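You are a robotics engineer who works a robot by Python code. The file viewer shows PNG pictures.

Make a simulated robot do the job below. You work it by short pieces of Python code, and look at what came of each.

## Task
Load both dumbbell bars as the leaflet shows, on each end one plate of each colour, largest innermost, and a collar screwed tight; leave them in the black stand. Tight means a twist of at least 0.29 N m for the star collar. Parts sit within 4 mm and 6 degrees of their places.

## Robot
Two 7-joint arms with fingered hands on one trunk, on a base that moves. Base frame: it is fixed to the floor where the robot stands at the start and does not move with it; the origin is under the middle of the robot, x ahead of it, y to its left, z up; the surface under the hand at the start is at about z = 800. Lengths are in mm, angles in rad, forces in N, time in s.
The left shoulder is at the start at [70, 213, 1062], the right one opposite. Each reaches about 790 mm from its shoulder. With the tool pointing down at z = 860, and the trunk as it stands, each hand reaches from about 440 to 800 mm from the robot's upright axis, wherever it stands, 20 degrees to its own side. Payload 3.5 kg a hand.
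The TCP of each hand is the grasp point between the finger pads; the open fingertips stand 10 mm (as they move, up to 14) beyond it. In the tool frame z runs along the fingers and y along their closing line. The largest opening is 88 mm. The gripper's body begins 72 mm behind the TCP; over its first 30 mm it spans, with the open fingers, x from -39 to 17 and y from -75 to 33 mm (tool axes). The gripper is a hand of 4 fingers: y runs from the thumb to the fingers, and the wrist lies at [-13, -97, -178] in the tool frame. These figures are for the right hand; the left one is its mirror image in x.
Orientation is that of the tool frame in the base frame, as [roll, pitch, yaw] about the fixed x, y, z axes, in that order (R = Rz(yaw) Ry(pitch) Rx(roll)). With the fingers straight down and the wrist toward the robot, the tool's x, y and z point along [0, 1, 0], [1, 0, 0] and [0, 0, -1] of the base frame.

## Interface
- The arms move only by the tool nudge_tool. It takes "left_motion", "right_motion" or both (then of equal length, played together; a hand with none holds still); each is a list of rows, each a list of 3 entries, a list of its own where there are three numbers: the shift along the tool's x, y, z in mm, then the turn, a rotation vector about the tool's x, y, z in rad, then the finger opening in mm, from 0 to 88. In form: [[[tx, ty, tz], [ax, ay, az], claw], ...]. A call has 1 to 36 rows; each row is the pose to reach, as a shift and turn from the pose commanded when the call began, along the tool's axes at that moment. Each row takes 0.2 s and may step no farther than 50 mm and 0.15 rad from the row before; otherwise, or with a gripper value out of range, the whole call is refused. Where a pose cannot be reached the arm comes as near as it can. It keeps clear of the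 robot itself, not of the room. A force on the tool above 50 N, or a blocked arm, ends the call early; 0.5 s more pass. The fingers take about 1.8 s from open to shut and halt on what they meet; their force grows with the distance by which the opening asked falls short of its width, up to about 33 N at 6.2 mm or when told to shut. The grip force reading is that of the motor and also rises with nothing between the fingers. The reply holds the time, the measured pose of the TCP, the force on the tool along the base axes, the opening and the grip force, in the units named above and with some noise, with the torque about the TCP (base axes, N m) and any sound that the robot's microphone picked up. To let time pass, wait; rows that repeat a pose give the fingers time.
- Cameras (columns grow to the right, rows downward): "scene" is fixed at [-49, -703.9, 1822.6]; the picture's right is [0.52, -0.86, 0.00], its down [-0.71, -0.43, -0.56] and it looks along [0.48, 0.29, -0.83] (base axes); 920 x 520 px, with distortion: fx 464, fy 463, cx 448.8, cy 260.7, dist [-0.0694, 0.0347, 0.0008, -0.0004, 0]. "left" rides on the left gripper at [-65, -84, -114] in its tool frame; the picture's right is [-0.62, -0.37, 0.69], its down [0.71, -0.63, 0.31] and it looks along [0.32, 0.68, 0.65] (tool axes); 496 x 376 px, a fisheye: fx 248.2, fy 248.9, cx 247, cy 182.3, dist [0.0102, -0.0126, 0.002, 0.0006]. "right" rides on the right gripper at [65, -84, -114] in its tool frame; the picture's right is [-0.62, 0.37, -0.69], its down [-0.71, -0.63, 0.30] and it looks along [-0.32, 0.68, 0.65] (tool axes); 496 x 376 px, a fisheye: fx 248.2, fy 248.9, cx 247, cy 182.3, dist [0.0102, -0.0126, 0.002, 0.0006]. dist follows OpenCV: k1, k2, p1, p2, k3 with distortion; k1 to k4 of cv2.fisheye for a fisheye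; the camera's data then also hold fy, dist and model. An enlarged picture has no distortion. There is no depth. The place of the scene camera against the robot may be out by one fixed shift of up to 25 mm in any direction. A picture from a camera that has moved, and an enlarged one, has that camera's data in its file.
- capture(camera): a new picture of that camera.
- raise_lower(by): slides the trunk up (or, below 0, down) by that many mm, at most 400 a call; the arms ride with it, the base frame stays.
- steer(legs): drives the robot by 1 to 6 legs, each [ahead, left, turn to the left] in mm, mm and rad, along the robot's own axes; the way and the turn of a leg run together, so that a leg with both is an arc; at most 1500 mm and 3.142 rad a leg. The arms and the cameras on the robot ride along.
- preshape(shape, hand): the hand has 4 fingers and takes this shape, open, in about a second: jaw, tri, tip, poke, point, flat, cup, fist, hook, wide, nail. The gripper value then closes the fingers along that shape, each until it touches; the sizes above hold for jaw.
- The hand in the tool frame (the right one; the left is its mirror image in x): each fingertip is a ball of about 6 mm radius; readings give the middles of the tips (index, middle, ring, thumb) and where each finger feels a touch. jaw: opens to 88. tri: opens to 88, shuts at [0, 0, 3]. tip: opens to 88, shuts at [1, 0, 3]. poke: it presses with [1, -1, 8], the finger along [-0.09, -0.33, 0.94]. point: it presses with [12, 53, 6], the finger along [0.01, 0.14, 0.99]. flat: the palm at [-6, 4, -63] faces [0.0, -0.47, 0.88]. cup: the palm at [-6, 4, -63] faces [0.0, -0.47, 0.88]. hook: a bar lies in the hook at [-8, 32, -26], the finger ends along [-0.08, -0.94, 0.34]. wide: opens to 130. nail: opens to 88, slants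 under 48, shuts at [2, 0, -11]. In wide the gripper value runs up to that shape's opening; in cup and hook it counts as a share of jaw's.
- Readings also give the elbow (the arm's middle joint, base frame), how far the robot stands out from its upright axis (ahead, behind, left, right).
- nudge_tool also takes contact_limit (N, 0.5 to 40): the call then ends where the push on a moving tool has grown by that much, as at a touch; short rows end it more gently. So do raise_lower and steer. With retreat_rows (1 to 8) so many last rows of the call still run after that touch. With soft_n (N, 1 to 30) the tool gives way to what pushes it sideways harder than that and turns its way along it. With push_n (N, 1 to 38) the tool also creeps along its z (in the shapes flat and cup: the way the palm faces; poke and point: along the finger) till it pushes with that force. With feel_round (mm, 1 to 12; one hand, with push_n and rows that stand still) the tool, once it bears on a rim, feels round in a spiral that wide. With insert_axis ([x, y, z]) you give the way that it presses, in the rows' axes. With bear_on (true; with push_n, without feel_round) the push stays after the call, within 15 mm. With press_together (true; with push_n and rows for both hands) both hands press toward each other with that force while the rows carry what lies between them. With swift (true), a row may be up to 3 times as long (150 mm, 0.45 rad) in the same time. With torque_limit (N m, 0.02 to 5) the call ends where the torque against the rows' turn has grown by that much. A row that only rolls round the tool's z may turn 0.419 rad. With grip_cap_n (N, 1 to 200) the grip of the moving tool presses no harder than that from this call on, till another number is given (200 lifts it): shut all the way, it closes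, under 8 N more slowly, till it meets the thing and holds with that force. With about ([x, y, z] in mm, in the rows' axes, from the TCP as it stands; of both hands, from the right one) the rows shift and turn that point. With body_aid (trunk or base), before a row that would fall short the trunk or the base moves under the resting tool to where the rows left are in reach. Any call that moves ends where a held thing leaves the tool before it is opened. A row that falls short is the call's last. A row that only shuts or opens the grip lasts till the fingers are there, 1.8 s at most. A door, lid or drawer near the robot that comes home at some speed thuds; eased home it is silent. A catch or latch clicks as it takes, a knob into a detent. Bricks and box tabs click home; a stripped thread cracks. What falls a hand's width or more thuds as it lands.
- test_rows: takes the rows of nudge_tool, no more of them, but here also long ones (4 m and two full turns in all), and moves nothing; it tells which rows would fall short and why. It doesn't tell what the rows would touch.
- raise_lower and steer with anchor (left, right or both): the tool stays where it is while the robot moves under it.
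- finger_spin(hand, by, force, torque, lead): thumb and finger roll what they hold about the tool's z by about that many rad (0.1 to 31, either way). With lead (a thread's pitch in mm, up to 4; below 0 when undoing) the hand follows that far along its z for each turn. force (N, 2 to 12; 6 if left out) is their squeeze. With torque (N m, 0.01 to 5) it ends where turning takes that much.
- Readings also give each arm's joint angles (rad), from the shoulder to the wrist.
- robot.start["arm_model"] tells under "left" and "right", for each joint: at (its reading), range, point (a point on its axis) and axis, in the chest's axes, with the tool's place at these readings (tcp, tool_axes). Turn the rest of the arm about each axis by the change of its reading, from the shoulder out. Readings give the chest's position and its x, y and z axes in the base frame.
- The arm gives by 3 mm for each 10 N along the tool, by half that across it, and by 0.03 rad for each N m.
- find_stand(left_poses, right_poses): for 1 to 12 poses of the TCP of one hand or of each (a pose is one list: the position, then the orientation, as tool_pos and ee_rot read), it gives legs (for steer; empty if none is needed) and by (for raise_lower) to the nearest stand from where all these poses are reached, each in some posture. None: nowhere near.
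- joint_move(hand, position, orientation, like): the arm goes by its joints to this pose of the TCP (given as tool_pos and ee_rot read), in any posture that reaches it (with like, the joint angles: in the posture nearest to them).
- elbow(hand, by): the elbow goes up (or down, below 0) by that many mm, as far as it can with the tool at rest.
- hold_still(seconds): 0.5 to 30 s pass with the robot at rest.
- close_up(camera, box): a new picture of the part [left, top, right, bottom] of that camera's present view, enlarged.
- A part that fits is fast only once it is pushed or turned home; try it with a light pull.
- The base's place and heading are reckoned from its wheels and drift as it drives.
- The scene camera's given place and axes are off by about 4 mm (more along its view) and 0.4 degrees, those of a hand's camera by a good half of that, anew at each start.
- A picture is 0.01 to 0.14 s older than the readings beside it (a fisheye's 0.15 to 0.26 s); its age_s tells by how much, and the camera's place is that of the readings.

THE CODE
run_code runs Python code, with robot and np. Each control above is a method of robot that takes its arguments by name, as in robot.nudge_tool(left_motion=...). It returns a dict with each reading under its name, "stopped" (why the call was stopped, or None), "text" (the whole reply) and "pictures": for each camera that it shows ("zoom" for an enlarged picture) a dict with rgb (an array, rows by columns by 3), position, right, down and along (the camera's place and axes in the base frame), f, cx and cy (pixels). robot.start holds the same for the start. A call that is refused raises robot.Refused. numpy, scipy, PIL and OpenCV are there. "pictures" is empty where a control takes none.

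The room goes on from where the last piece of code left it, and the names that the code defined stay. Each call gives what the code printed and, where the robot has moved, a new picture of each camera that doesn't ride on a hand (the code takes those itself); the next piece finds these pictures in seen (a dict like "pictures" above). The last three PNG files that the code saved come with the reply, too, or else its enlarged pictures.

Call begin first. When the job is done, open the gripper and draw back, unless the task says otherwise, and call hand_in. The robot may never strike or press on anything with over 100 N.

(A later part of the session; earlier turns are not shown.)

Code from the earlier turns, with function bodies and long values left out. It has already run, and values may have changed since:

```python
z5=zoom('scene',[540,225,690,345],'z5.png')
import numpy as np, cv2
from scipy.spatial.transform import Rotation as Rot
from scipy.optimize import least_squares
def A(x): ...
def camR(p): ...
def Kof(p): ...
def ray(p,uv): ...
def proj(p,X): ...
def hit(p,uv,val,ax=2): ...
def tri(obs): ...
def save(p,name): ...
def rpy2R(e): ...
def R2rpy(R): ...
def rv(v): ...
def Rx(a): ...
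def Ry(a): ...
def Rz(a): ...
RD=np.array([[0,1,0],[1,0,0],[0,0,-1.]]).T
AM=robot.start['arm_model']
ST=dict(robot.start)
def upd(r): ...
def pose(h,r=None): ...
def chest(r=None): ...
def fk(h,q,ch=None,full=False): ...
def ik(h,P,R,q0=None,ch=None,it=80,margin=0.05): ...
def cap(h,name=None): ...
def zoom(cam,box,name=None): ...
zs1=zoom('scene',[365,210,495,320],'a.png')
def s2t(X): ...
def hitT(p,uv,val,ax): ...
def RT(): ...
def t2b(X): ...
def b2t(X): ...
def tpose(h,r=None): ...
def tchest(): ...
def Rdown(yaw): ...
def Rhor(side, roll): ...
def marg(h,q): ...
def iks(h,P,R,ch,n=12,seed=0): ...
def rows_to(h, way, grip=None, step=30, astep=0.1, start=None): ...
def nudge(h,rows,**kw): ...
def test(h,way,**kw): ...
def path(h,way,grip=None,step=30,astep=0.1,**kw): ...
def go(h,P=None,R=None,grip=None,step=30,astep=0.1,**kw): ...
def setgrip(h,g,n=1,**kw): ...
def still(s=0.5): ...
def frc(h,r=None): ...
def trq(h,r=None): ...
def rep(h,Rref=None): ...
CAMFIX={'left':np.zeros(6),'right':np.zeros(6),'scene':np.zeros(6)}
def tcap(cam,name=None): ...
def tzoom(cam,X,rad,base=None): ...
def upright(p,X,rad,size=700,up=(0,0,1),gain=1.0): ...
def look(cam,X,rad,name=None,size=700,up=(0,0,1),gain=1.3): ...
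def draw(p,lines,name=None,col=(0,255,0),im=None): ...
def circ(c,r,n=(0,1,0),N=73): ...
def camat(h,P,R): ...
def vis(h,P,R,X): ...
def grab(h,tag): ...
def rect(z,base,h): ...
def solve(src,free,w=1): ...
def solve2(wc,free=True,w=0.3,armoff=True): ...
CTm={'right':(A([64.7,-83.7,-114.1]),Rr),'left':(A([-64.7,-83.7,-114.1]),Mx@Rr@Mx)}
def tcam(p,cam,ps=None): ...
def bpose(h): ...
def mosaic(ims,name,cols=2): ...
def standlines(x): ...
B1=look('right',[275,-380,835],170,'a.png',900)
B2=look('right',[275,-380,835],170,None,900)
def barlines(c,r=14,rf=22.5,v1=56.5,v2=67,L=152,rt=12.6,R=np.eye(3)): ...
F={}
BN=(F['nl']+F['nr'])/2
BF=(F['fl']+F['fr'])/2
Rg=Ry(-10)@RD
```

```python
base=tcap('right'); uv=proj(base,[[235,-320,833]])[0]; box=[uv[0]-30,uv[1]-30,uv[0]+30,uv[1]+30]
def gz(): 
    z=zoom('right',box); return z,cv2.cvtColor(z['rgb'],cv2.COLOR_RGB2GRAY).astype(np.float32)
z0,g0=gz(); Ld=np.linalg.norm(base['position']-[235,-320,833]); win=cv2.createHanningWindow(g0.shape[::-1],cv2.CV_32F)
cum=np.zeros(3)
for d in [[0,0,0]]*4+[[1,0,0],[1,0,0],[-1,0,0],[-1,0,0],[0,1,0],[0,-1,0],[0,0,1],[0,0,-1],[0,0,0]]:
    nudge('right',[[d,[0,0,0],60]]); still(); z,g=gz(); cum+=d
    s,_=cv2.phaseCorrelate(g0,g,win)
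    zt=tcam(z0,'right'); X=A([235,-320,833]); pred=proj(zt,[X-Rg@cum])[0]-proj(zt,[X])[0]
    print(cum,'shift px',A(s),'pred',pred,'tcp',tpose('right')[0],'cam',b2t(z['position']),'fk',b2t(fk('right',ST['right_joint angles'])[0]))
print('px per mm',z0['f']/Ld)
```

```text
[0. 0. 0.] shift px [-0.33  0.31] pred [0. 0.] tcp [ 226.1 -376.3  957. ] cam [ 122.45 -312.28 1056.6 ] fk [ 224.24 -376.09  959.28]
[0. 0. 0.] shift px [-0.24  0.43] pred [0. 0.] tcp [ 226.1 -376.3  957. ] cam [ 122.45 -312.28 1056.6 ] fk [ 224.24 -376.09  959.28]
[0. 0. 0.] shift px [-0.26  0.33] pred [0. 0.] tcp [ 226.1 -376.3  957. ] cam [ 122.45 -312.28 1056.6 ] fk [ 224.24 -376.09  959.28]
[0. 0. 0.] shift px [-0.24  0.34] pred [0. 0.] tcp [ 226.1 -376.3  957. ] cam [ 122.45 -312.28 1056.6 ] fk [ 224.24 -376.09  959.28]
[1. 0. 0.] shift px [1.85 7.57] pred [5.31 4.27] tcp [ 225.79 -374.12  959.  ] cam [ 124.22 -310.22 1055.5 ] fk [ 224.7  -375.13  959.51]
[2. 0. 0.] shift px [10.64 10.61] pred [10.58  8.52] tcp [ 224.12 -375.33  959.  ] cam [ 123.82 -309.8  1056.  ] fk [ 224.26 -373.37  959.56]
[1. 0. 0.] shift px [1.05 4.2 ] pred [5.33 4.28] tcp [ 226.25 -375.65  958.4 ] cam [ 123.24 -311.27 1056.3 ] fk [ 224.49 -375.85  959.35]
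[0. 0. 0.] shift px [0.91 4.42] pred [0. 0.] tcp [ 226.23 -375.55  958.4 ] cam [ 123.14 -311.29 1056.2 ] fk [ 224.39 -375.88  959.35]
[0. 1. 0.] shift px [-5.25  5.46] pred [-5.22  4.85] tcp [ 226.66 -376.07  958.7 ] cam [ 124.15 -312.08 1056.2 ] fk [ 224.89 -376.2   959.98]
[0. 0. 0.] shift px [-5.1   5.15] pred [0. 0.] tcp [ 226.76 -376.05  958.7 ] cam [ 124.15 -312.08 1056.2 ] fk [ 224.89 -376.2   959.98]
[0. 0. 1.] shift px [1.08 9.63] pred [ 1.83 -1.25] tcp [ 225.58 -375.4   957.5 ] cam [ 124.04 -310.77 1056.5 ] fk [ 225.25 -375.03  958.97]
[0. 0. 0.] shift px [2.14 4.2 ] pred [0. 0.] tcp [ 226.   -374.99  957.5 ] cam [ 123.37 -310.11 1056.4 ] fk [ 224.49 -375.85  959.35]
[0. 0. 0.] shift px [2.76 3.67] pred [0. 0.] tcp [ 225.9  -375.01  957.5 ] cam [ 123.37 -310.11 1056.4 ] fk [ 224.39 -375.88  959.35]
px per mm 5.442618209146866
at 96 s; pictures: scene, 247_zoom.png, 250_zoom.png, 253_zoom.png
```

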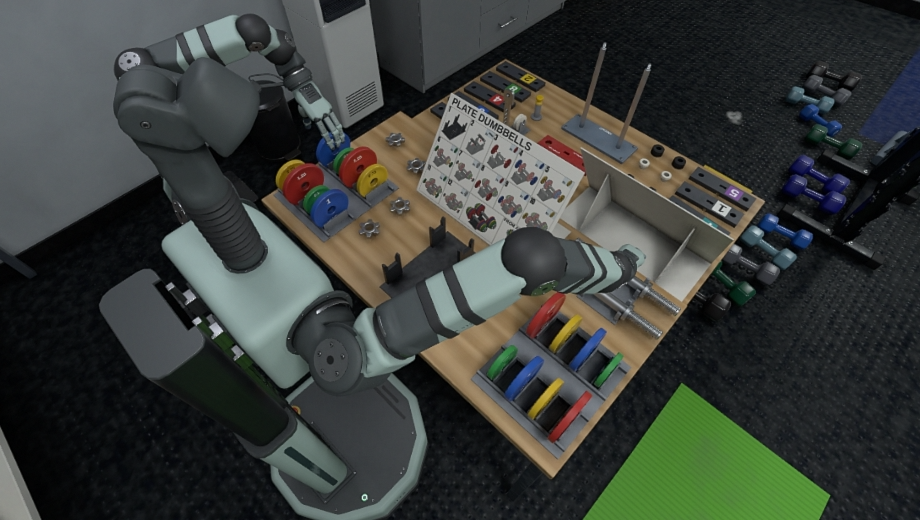

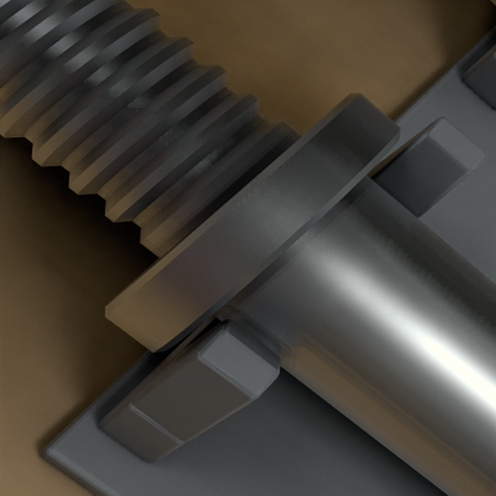

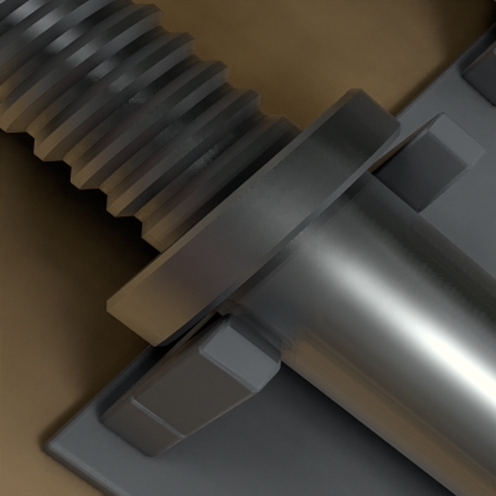

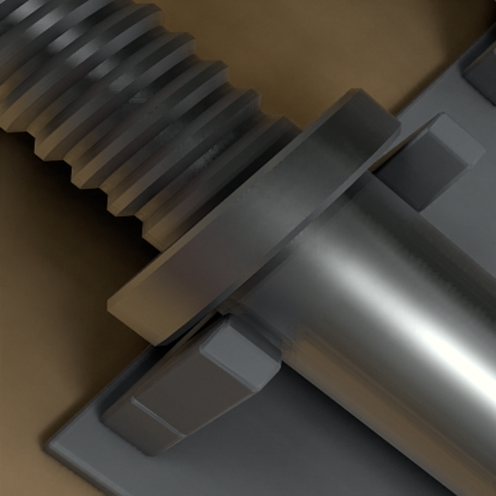

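```python
lib7=r'''
def skew(a): return np.array([[0,-a[2],a[1]],[a[2],0,-a[0]],[-a[1],a[0],0]])
def fkJ(h,q,ch):
    m=AM[h]; R=np.eye(3); t=np.zeros(3); fr=[]
    for i in range(7):
        p=A(m['point'][i]); a=A(m['axis'][i]); a/=np.linalg.norm(a); fr.append((R@p+t,R))
        Ri=rv(a*(q[i]-m['at'][i])); t=R@(p-Ri@p)+t; R=R@Ri
    P=R@A(m['tcp'])+t; T=R@A(m['tool_axes']).T; fr.append((P,R)); c,C=ch
    J=np.zeros((6,48))
    for i,(p,Ri) in enumerate(fr):
        J[:3,6*i:6*i+3]=C@Ri; J[:3,6*i+3:6*i+6]=-C@skew(P-p)@Ri; J[3:,6*i+3:6*i+6]=C@Ri
    u,_,v=np.linalg.svd(C@T)
    return C@P+c,u@v,J
if 'KF' not in globals():
    KF={h:{'H':np.diag(np.tile([1/1.5**2]*3+[1/0.004**2]*3,8)),'b':np.zeros(48),'x':np.zeros(48),'last':{},'log':[]} for h in ('left','right')}
def kfadd(h,P,R,tag):
    p,T,J=fkJ(h,ST[h+'_joint angles'],chest()); k=KF[h]
    e=np.r_[P-p,Rot.from_matrix(R@T.T).as_rotvec()]
    if tag in k['last'] and np.linalg.norm(k['last'][tag]-e[:3])<0.45: return
    k['last'][tag]=e[:3]; k['log'].append((tag,e-J@k['x'],e,J,A(ST[h+'_ft_force'])))
    if np.linalg.norm(e[:3]-J[:3]@k['x'])>9: return
    W=np.diag([1/1.0**2]*3+[1/0.003**2]*3); k['H']+=J.T@W@J; k['b']+=J.T@W@e; k['x']=np.linalg.solve(k['H'],k['b'])
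def upd(r):
    for k,v in r.items():
        if k not in ('pictures','text'): ST[k]=v
    for h in ('left','right'): kfadd(h,*pose(h),'tcp')
    return r
def rawpose(h):
    p,R=pose(h); return b2t(p),RT().T@R
def tpose(h,r=None):
    p,T,J=fkJ(h,ST[h+'_joint angles'],chest()); d=J@KF[h]['x']; T=rv(d[3:])@T; Rr=pose(h)[1]
    T=T@rv(0.5*Rot.from_matrix(T.T@Rr).as_rotvec())
    return b2t(p+d[:3]),RT().T@T
def tcam(p,cam):
    q=dict(p); R=RT().T@camR(p); o=b2t(p['position'])
    if cam!='scene':
        Rc=camR(p)@CTm[cam][1].T; kfadd(cam,A(p['position'])-Rc@CTm[cam][0],Rc,'cam')
        pt,Rt=tpose(cam); o2=pt+Rt@CTm[cam][0]; R2=Rt@CTm[cam][1]
        if np.linalg.norm(o2-o)>5: print('WARN camera/TCP mismatch',o2-o)
        o=o2+0.15*(o-o2); R=R2@rv(0.33*Rot.from_matrix(R2.T@R).as_rotvec())
        Rt=R@CTm[cam][1].T; q['tool']=(o-Rt@CTm[cam][0],Rt)
    f=CAMFIX[cam]; q['position']=o+R@f[:3]; R=R@rv(f[3:])
    q['right'],q['down'],q['along']=R.T; q['raw']=p; q['cam']=cam; return q
'''
open('lib7.py','w').write(lib7); exec(lib7)
still(); tcap('right'); tcap('left')
g=np.random.default_rng(2)
for i in range(10):
    for h,sg in [('right',-1),('left',1)]:
        P=A([g.uniform(-60,90),sg*g.uniform(200,400),g.uniform(1030,1090)]); R=Rz(-sg*g.uniform(10,90))@Ry(g.uniform(-10,10))@Rx(g.uniform(-10,10))@RD
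        if h=='right' and i==0: go(h,[200,-376,1030])
        if not test(h,[(P,R)])['text'].startswith('every'): continue
        go(h,P,R); still(); tcap(h)
for h in KF:
    for l in KF[h]['log'][-16:]: print(h,l[0],l[1][:3],np.degrees(l[1][3:]),'raw',l[2][:3])
```

```text
left cam [-0.72  0.19  1.05] [-0.08 -0.11  0.08] raw [ 0.98 -1.9   0.42]
left tcp [-0.65 -0.13 -1.21] [ 0.08 -0.07 -0.16] raw [ 0.98 -2.14 -1.53]
left tcp [-1.58  0.07  0.54] [-0.13  0.04  0.1 ] raw [ 0.69 -2.27 -0.53]
left cam [-1.11 -1.81 -0.68] [ 0.11  0.13 -0.01] raw [ 0.88 -4.15 -1.63]
left tcp [-0.22  0.88  1.58] [-0.1  -0.04  0.14] raw [ 1.61 -1.75  0.49]
left tcp [-0.57  0.48  1.18] [-0.03  0.09  0.05] raw [ 1.22 -2.    0.31]
left tcp [-1.67  0.74  0.82] [-0.01  0.09  0.04] raw [ 0.37 -1.62  0.26]
left cam [-1.96 -0.14 -0.06] [ 0.13  0.09 -0.04] raw [-0.23 -2.31 -0.52]
left tcp [-1.04  1.09 -0.92] [ 0.05  0.13 -0.05] raw [ 0.39 -1.08 -1.42]
left tcp [-1.45  0.73 -0.13] [ 0.01 -0.01  0.12] raw [ 0.62 -1.11 -0.72]
left tcp [-1.69  0.51 -0.91] [0.05 0.16 0.01] raw [-0.07 -1.01 -1.48]
left cam [-2.39  0.62 -0.73] [ 0.04  0.13 -0.02] raw [-1.18 -0.75 -1.48]
left tcp [ 0.53  0.03 -1.2 ] [-0.02 -0.1   0.04] raw [ 1.28 -1.18 -2.06]
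left tcp [-2.42  1.45 -0.03] [0.14 0.11 0.08] raw [-0.41 -1.05 -0.68]
left tcp [-1.78  0.79  0.86] [0.07 0.   0.03] raw [-0.21 -1.4   0.18]
left cam [0.33 0.09 0.72] [ 0.14 -0.13 -0.07] raw [ 1.63 -1.96  0.12]
right cam [ 0.41  1.15 -1.28] [ 0.08  0.06 -0.04] raw [ 2.36 -0.98 -2.24]
right tcp [-1.51  0.96 -0.32] [-0.09 -0.09 -0.13] raw [ 0.56 -0.83 -1.63]
right tcp [-1.64 -0.75  0.53] [-0.06  0.03 -0.16] raw [ 0.36 -1.67 -0.79]
right tcp [-0.33  0.05 -0.45] [0.08 0.06 0.11] raw [ 1.34 -1.15 -1.73]
right tcp [-1.   -0.61  0.09] [ 0.23  0.06 -0.02] raw [ 0.61 -1.79 -1.32]
right tcp [-0.2  -0.87  1.15] [ 0.01 -0.04 -0.13] raw [ 1.64 -3.07 -0.83]
right tcp [-1.47  0.62  0.87] [ 0.03  0.02 -0.01] raw [ 0.42 -1.72 -0.9 ]
right cam [-0.53  0.96  1.37] [ 0.1  -0.02 -0.02] raw [ 1.05 -1.18 -0.27]
right tcp [-1.11  0.4   0.94] [-0.06  0.05 -0.02] raw [ 0.55 -1.13  0.18]
right tcp [-0.28  0.25  1.29] [ 0.01 -0.11  0.13] raw [ 1.19 -1.25  0.66]
right cam [-0.03  0.2   1.35] [-0.22 -0.02  0.03] raw [ 1.42 -1.26  0.92]
right tcp [-0.76  0.26  0.3 ] [0.1  0.02 0.05] raw [ 0.68 -1.21  0.02]
right tcp [ 1.2  -0.04  0.58] [-0.05 -0.05 -0.13] raw [ 2.82 -1.38 -0.99]
right tcp [ 0.47 -0.73 -0.02] [-0.11  0.07 -0.01] raw [ 2.21 -2.08 -1.51]
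right cam [-0.59  0.28 -0.59] [-0.1   0.02 -0.07] raw [ 1.18 -1.12 -2.08]
right tcp [-1.67  0.11  1.14] [-0.01 -0.03  0.01] raw [ 0.07 -1.29 -0.38]
at 146 s; pictures: scene
```

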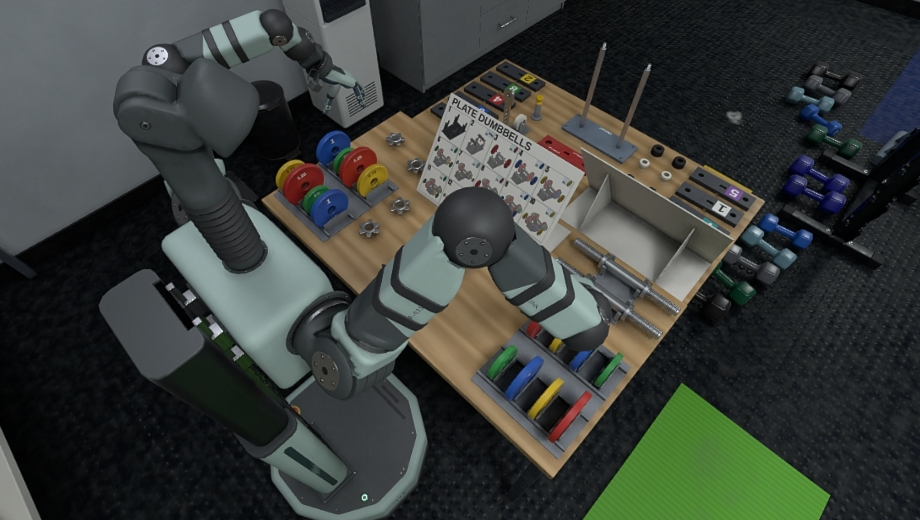

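```python
def goto(h,P,R,n=2,tol=0.7,**kw):
    r=go(h,P,R,**kw)
    for i in range(n):
        if r['stopped']: break
        p,T=tpose(h)
        if np.linalg.norm(p-P)<tol and np.linalg.norm(Rot.from_matrix(T.T@R).as_rotvec())<0.008: break
        kw.pop('grip',None); r=go(h,P,R,**kw)
    return r
go('left',[-40,330,1080],Rdown(-90))
Rg=Ry(-10)@RD
path('right',[([200,-376,1030],Rg),([225,-376,900],Rg)],grip=60)
goto('right',BN+[0,3,0]-Rg[:,2]*50,Rg)
r=go('right',BN+[0,3,0]+Rg[:,2]*4,Rg,step=10,contact_limit=8); still(); rep('right',Rg)
q=look('right',BN,90,'a.png'); tcap('right','r.png')
```

```text
right p=[ 235.31 -375.69  828.57] rerr(deg)=[-0.07 -0.19  0.06] F [0.24 1.19 0.6 ] T [0.01 0.02 0.01] gap 57.8 gf 0.0 q [ 1.75  0.28 -0.34  1.12 -0.45  0.22 -0.11] elb [ -64. -302. 1204.] chz 1181.0
at 158 s; pictures: scene, a.png, r.png
```

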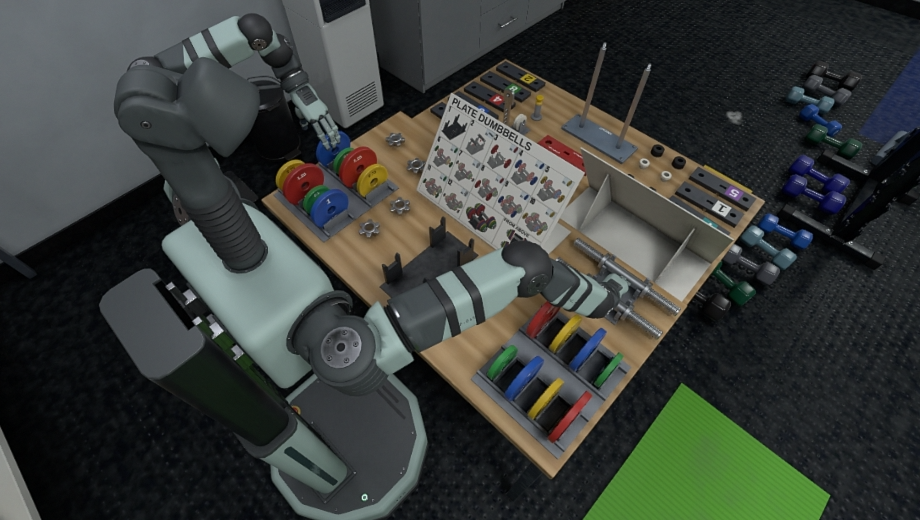

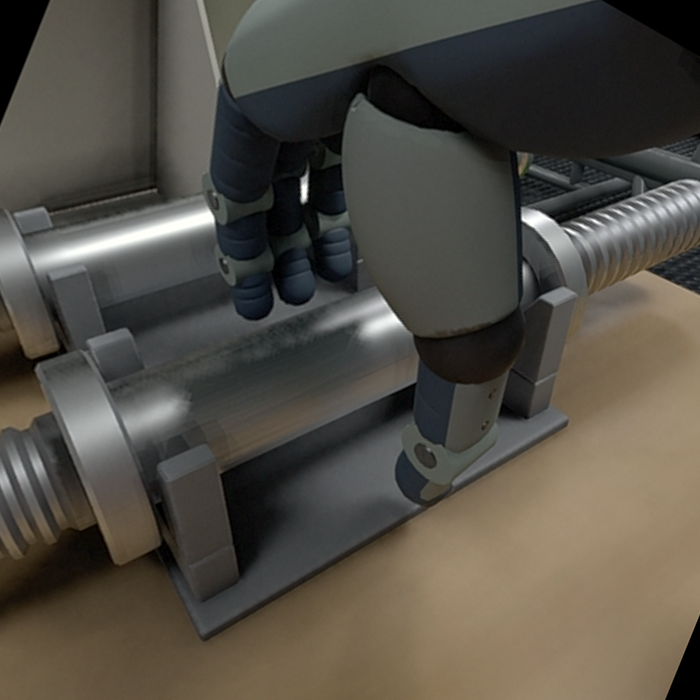

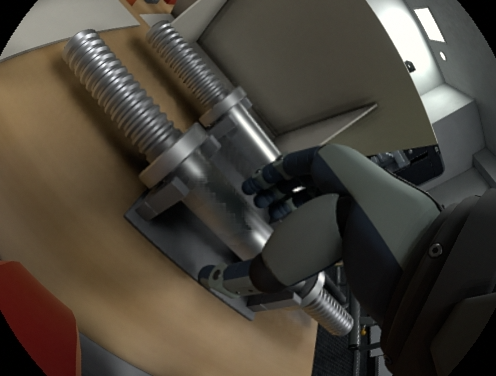

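```python
r=setgrip('right',0); still(); rep('right',Rg); print(r['text'].split('right_shape')[1].split('right_joint')[0])
p,R=tpose('right')
r=go('right',p+[0,0,35],R,step=8); r=still(); rep('right',Rg); print(r['right_mean force'])
q=look('right',tpose('right')[0]+[0,30,0],120,'a.png'); tcap('right','r.png')
```

```text
right p=[ 235.32 -376.44  827.09] rerr(deg)=[-0.14 -0.21  0.17] F [ 1.45 -0.48 -0.7 ] T [-0.02 -0.03  0.05] gap 16.7 gf 33.1 q [ 1.75  0.28 -0.34  1.12 -0.45  0.23 -0.12] elb [ -64. -296. 1202.] chz 1180.4
: jaw
right_fingertips: [[5.8, 14.8, 3.3], [-8.5, 14.9, 3.2], [-23.0, 16.1, 0.1], [1.5, -16.2, 2.7]]
right_touch: [[5.8, 12.1, 2.1], [-9.2, 12.1, 2.1], [-23.6, 12.8, -1.5], [0.6, -13.6, 0.4]]

right p=[ 235.74 -377.87  861.89] rerr(deg)=[0.04 0.13 0.1 ] F [ -0.09   0.8  -12.5 ] T [ 0.04 -0.03  0.  ] gap 15.8 gf 33.1 q [ 1.87  0.27 -0.38  1.22 -0.46  0.2  -0.13] elb [ -71. -296. 1235.] chz 1178.8
[0.21, -0.11, -13.66]
at 163 s; pictures: scene, a.png, r.png
```

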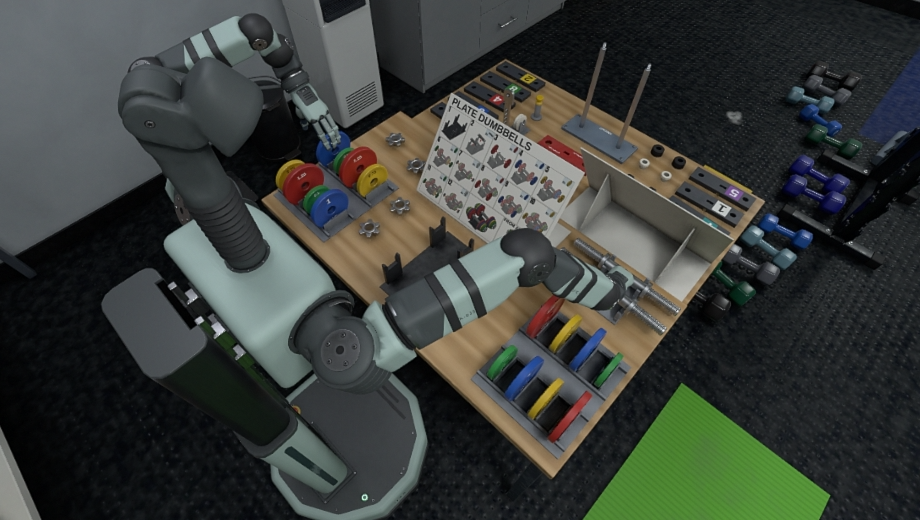

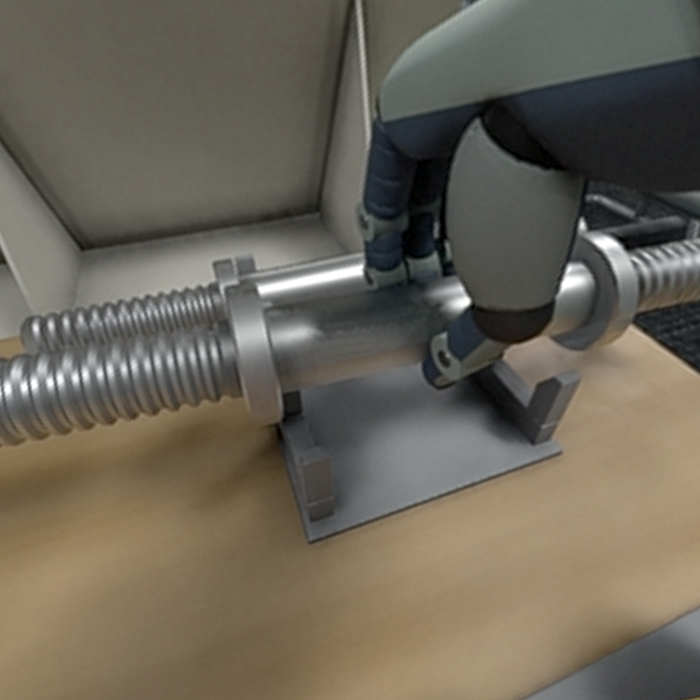

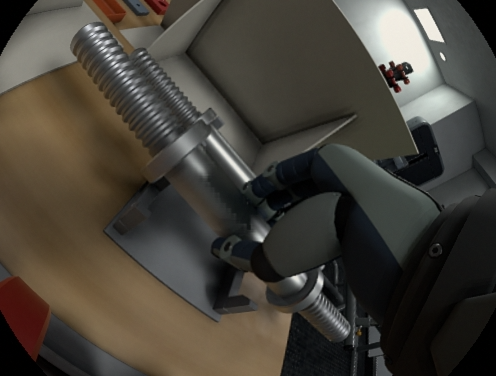

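```python
w=[([235,-378,1010],Rg),([78,-340,1010],Rg),([78,2,1000],Rg)]
print(test('right',w,step=25)['text'])
path('right',w,step=25); goto('right',[79,2,925],Rg,step=15); still(); rep('right',Rg); print(ST['right_touch'],ST['right_fingertips'])
p,R=bpose('right')
def barin(h,off,rot=np.eye(3)):
    p,R=bpose(h); return p+R@A(off), R@Rg.T@rot
c,Rb=barin('right',[-2,0,-6])
q1=look('right',c+[0,60,-20],110); q2=look('left',c+[0,0,-20],170); q3=look('scene',c,170)
mosaic([draw(q,barlines(c,14.5,22,58,68,152,R=Rb)) for q in (q1,q2)],'a.png'); print(c)
```

```text
every row is in reach
right fingertips at the last pose, as now bent (base frame): [[547.0, -334.0, 1001.0], [544.0, -349.0, 1001.0], [542.0, -363.0, 1005.0], [517.0, -332.0, 997.0]]
right p=[ 78.79   1.74 925.21] rerr(deg)=[-0.02  0.1  -0.39] F [  0.5  -0.4 -13.1] T [-0.   -0.03  0.02] gap 14.7 gf 33.7 q [ 2.14 -0.15  0.8   1.95  0.96  0.49  0.49] elb [ -95. -141. 1322.] chz 1182.4
[[4.6, 10.6, 2.2], [-8.6, 11.8, 2.2], [-23.2, 10.7, -0.5], [0.4, -13.7, -0.1]] [[5.4, 14.0, 2.4], [-9.1, 13.9, 3.5], [-23.0, 14.7, -0.3], [-0.3, -16.2, 1.9]]
[ 77.54   0.28 930.97]
at 174 s; pictures: scene, a.png
```

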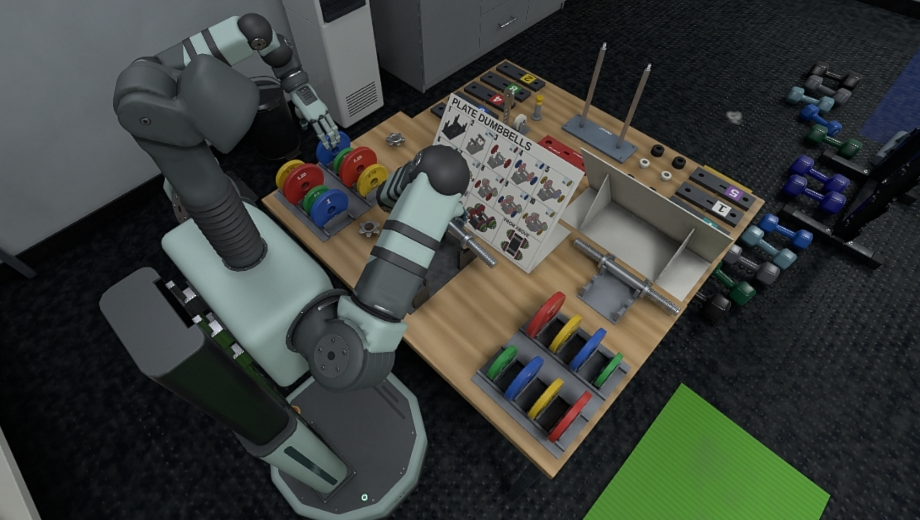

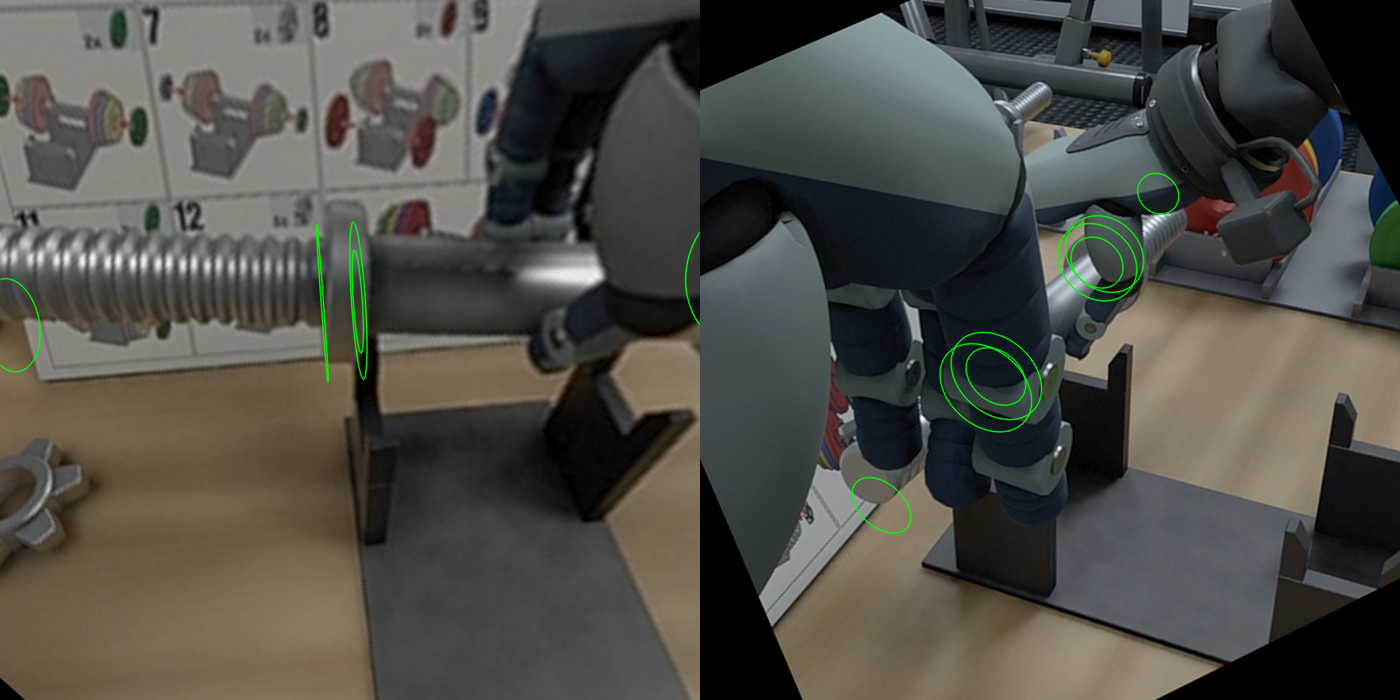

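```python
obs=[(zs1,[223,361],[-124.3,57,804.2]),(zs1,[367,492],[-124.3,-57,804.2]),(zs1,[688,212],[124.3,-57,804.2]),(zs1,[544,99],[124.3,57,804.2]),
     (z5,[291,305],[204.5,-321.5,803.8]),(z5,[457,428],[205,-436,803.8]),(z5,[327,243],[235.2,-315.4,833.3]),(z5,[509,375],[235.4,-442,833.3]),(z5,[409,155],[321.3,-315.5,833.2]),(z5,[590,281],[321,-442,833.2])]
def rs(x):
    CAMFIX['scene']=np.r_[x[:3],x[3:]/1000]
    return np.r_[np.concatenate([(proj(tcam(z,'scene'),[X])[0]-uv)/z['f']*1150 for z,uv,X in obs]),x[3:]/7,x[:3]/30]
s=least_squares(rs,np.zeros(6)); print(s.x,rs(s.x)[:20].reshape(-1,2))
q3=look('scene',c,170); 
mosaic([draw(q,barlines(c,14.5,22,58,68,152,R=Rb)) for q in (q3,)]+[q2],'a.png')
```

```text
[-15.72  14.22 -13.98  -3.61  -1.13   2.44] [[ 0.76 -0.21]
 [ 0.23 -0.3 ]
 [-0.89 -0.56]
 [-0.39  0.43]
 [ 0.28  0.41]
 [-0.18 -0.49]
 [-1.16 -0.43]
 [ 1.32  0.56]
 [-0.85  0.18]
 [ 0.69  0.42]]
at 174 s; pictures: a.png
```

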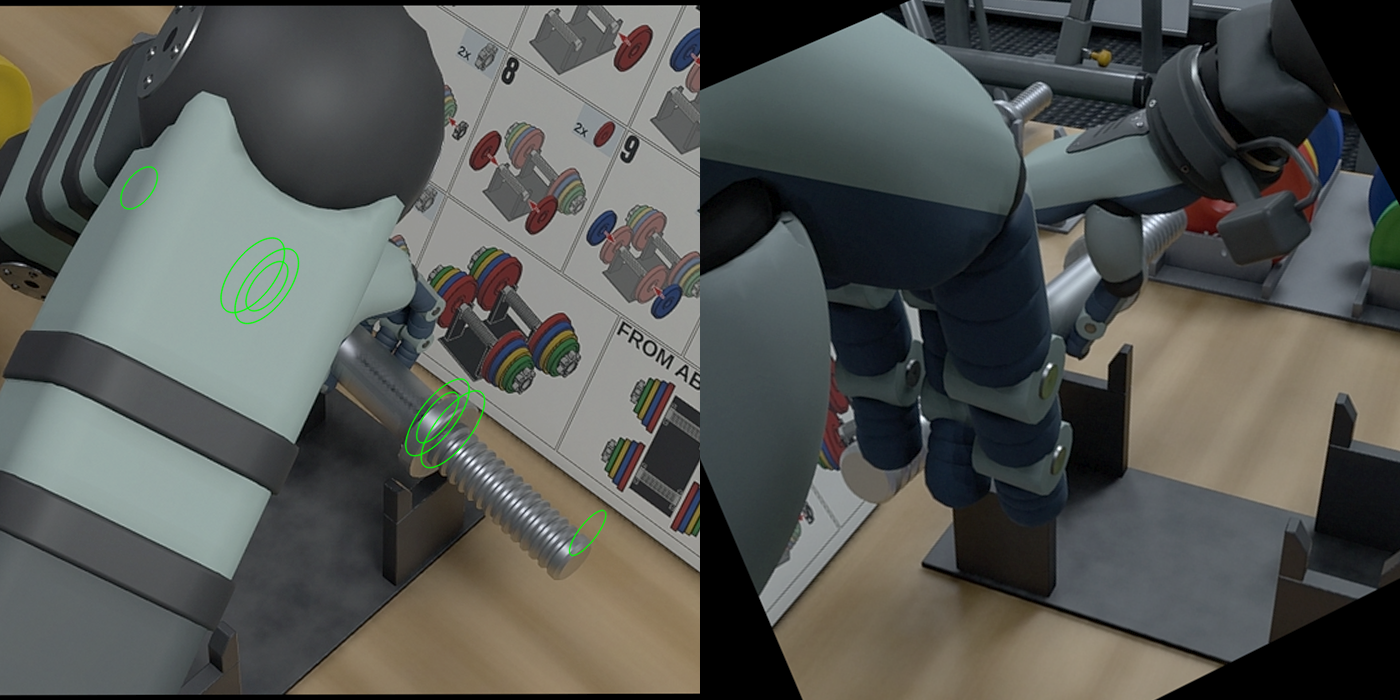

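```python
def fitbar(obs,c0):
    def rs(x):
        a=Rz(x[3])@Rx(x[4])@[0,1,0]
        return np.concatenate([(proj(q,[x[:3]+a*s])[0]-uv)/q['f']*np.linalg.norm(q['position']-x[:3]) for q,uv,s in obs])
    s=least_squares(rs,np.r_[c0,0,0]); print('bar',s.x,'res',s.fun); return s.x[:3],Rz(s.x[3])@Rx(s.x[4])
c,Rb=fitbar([(q2,[172,473],152),(q3,[573,560],-152),(q3,[435,437],-63),(q1,[346,283],63)],c)
mosaic([draw(q,barlines(c,14.5,22,58,68,152,R=Rb)) for q in (q1,q2,q3)],'a.png')
```

```text
bar [ 73.77  -1.42 932.99  -3.29   3.97] res [-0.05 -0.48 -0.86 -0.3   0.99 -0.37  0.09  0.96]
at 174 s; pictures: a.png
```

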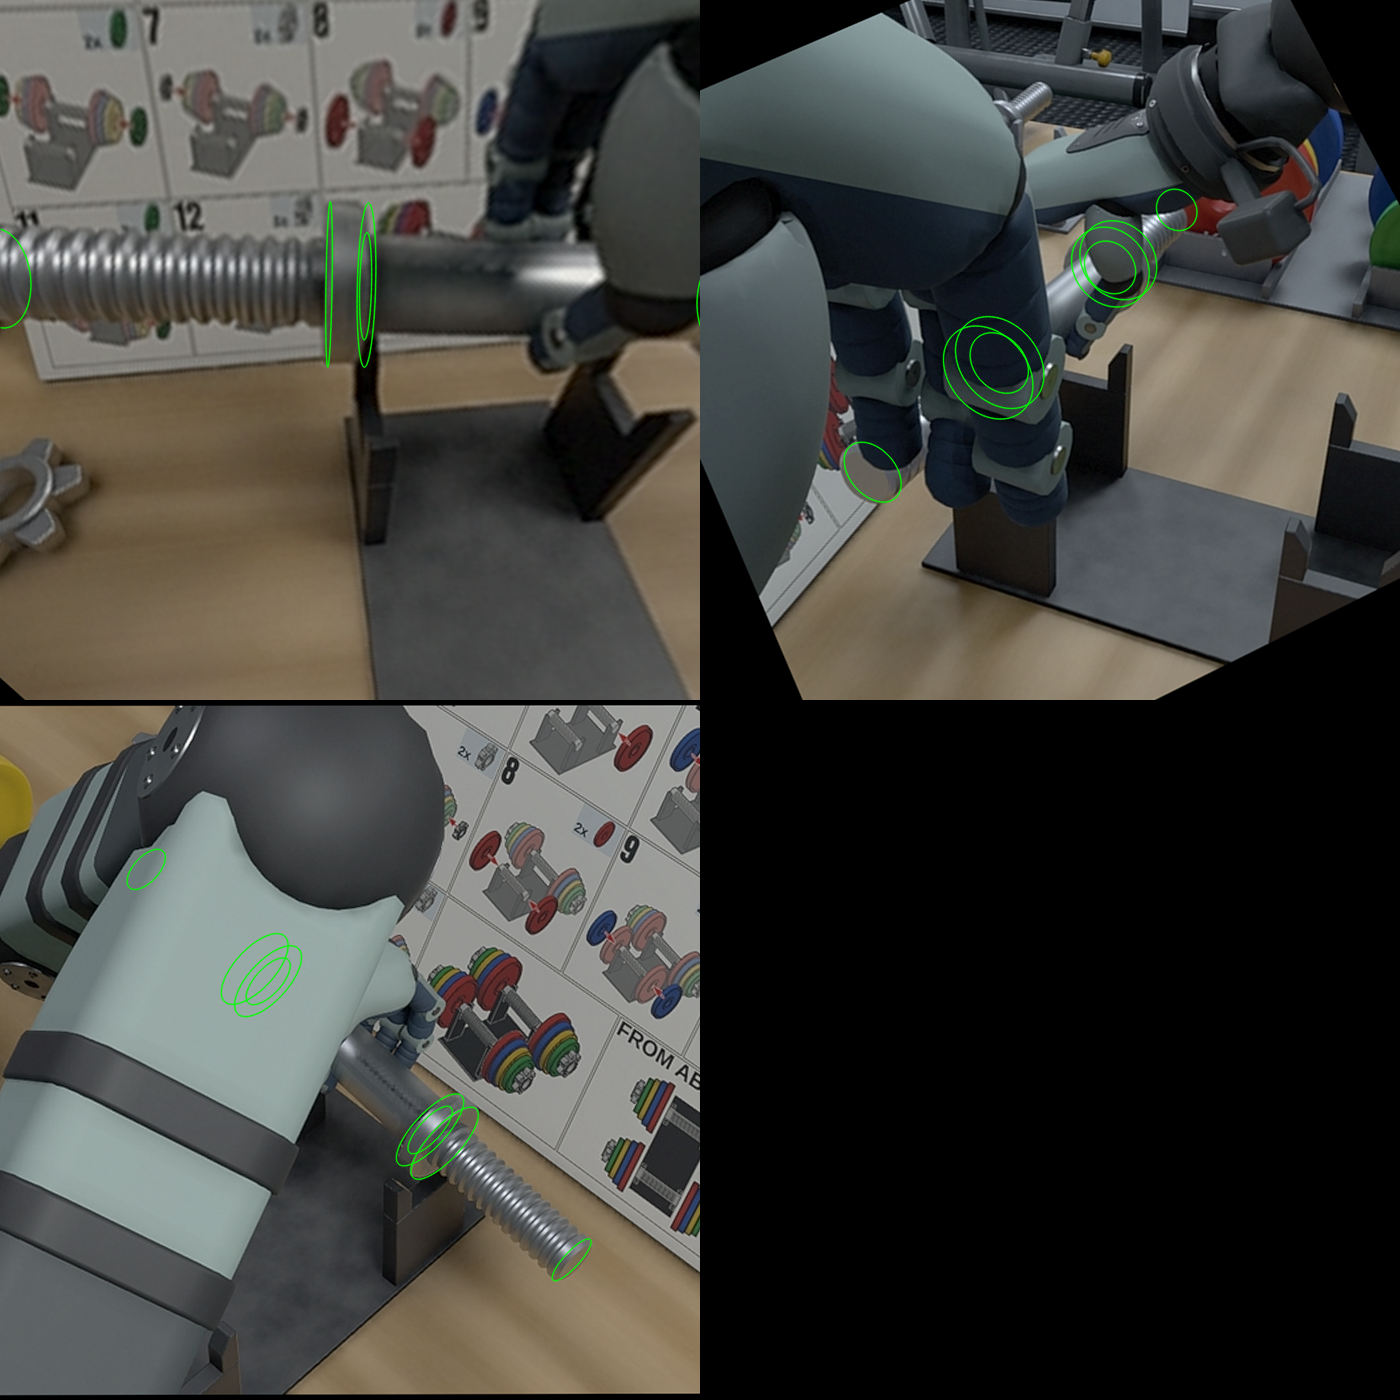

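```python
def carry(h,cobj,Robj):
    p,R=tpose(h); return R.T@(A(cobj)-p), R.T@Robj
def handfor(rel,c,Ro=np.eye(3)):
    R=Ro@rel[1].T; return A(c)-R@rel[0],R
rel=carry('right',c,Rb)
P,R=handfor(rel,[78.3,0,914]); goto('right',P,R,step=8,astep=0.04); still(); rep('right',R)
p,R=tpose('right'); c=p+R@rel[0]; Rb=R@rel[1]; print(c)
q1=look('right',c+[0,60,-20],110); q2=look('left',c+[0,0,-20],170); q3=look('scene',c+[0,-70,0],110)
mosaic([draw(q,barlines(c,14.5,22,58,68,152,R=Rb)) for q in (q1,q2,q3)],'a.png')
```

```text
right p=[ 82.66   3.94 906.02] rerr(deg)=[ 0.02 -0.37 -0.26] F [ -0.58   0.28 -13.7 ] T [ 0.03 -0.   -0.02] gap 14.7 gf 33.3 q [ 2.09 -0.2   0.76  1.9   0.94  0.5   0.41] elb [ -90. -126. 1306.] chz 1182.4
[ 77.93   0.73 914.12]
at 177 s; pictures: scene, a.png
```

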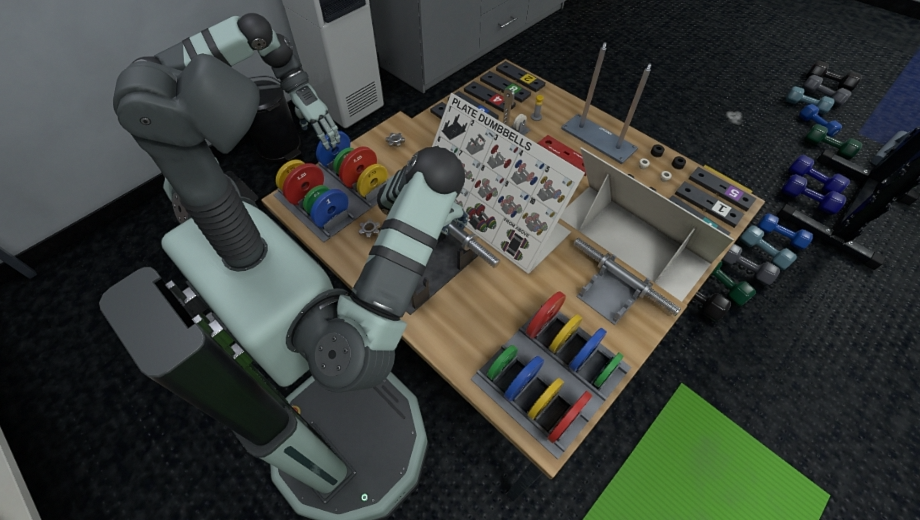

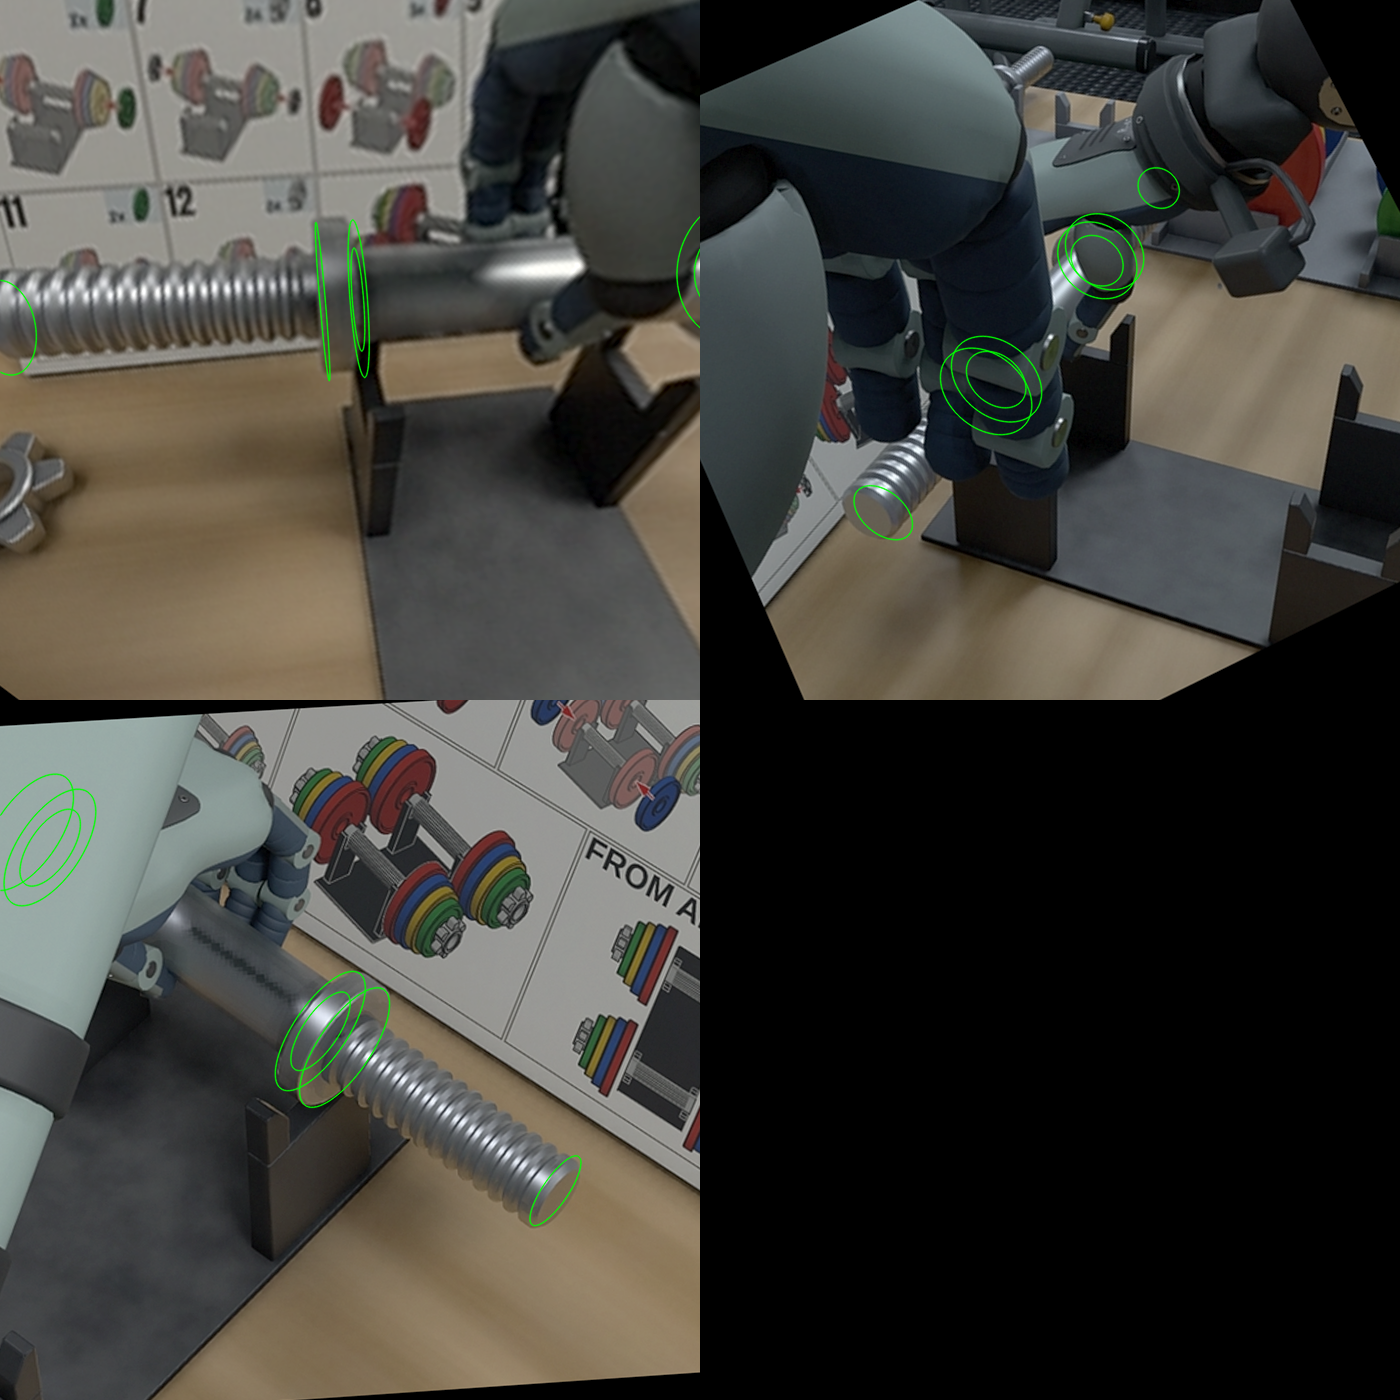

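```python
P,R=handfor(rel,[78,0,873],Rz(0.5))
r=go('right',P,R,step=4,contact_limit=8); r=still(); rep('right',R)
p,R=tpose('right'); c=p+R@rel[0]; Rb=R@rel[1]; print(c,r['right_mean force'])
q1=look('right',c+[0,60,-20],110); q3=look('scene',c+[0,-70,0],110)
mosaic([draw(q,barlines(c,14.5,22,58,68,152,R=Rb)) for q in (q1,q3)],'a.png')
```

```text
STOPPED right stopped in row 11 (right hand): the force on the tool changed by as much as was asked; the commanded pose now lies on the row's line, as far along as the tool got
right p=[ 80.58   3.47 870.96] rerr(deg)=[-0.17 -0.05  0.27] F [ -0.37  -0.6  -11.6 ] T [-0.04 -0.02 -0.04] gap 14.8 gf 32.9 q [ 1.96 -0.19  0.74  1.84  0.95  0.59  0.35] elb [ -73. -133. 1272.] chz 1182.4
[ 75.95   0.2  879.1 ] [-0.05, 0.8, -11.22]
at 180 s; pictures: scene, a.png
```

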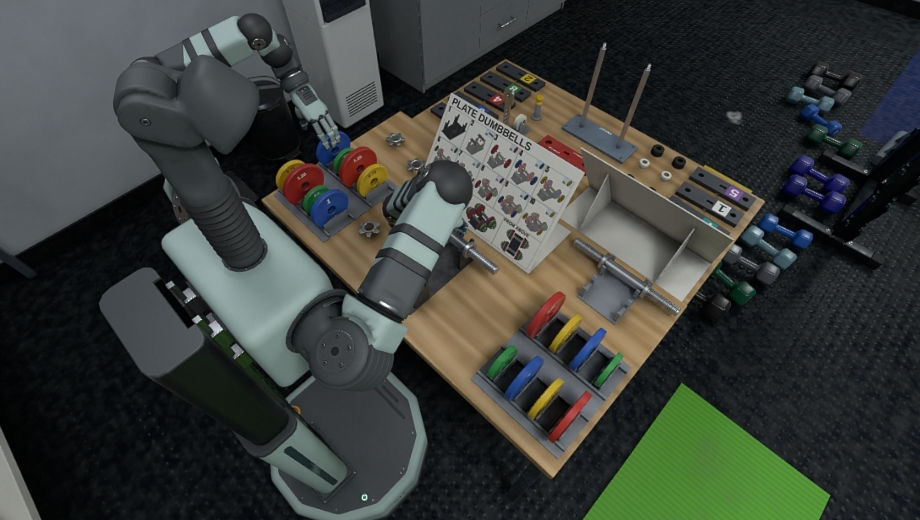

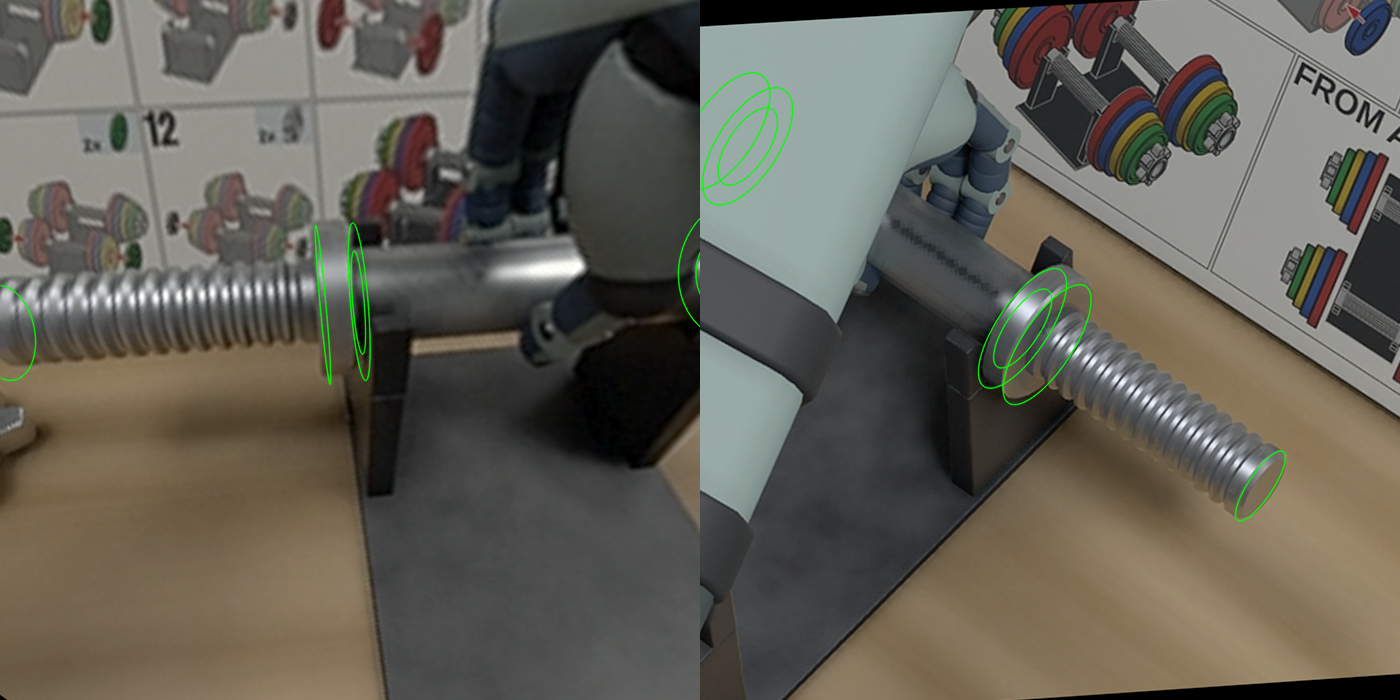

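```python
for i in range(4):
    p,R=tpose('right'); go('right',p+[0.7 if i<2 else 0,0,-1.2],R); r=still(); print(tpose('right')[0],r['right_mean force'])
    if r['right_mean force'][2]>-3: break
setgrip('right',30); setgrip('right',56); still(); rep('right')
p,R=tpose('right'); go('right',p+[-5,0,70],R,step=12)
path('right',[([60,-100,1010],Rg),([200,-376,1030],Rg)],grip=56)
q2=look('left',[78,0,876],170); q3=look('scene',[78,0,876],170)
mosaic([draw(q,barlines(A([78,0,876.7]),14.5,22,58,68,152)) for q in (q2,q3)],'a.png')
```

```text
[ 81.76   2.36 870.93] [-2.4, 0.33, -10.65]
[ 82.08   3.1  871.04] [-3.42, 0.48, -8.28]
[ 82.79   3.26 870.45] [-3.94, 0.5, -6.66]
[ 82.76   4.58 870.24] [-5.54, 1.14, -3.86]
right p=[ 81.34   4.35 869.44] y=[0.98 0.08 0.17] z=[ 0.17 -0.06 -0.98] F [0.03 0.31 0.3 ] T [-0.   -0.03  0.02] gap 54.6 gf 0.1 q [ 1.96 -0.19  0.74  1.83  0.94  0.59  0.35] elb [ -72. -131. 1267.] chz 1182.1
at 194 s; pictures: scene, a.png
```

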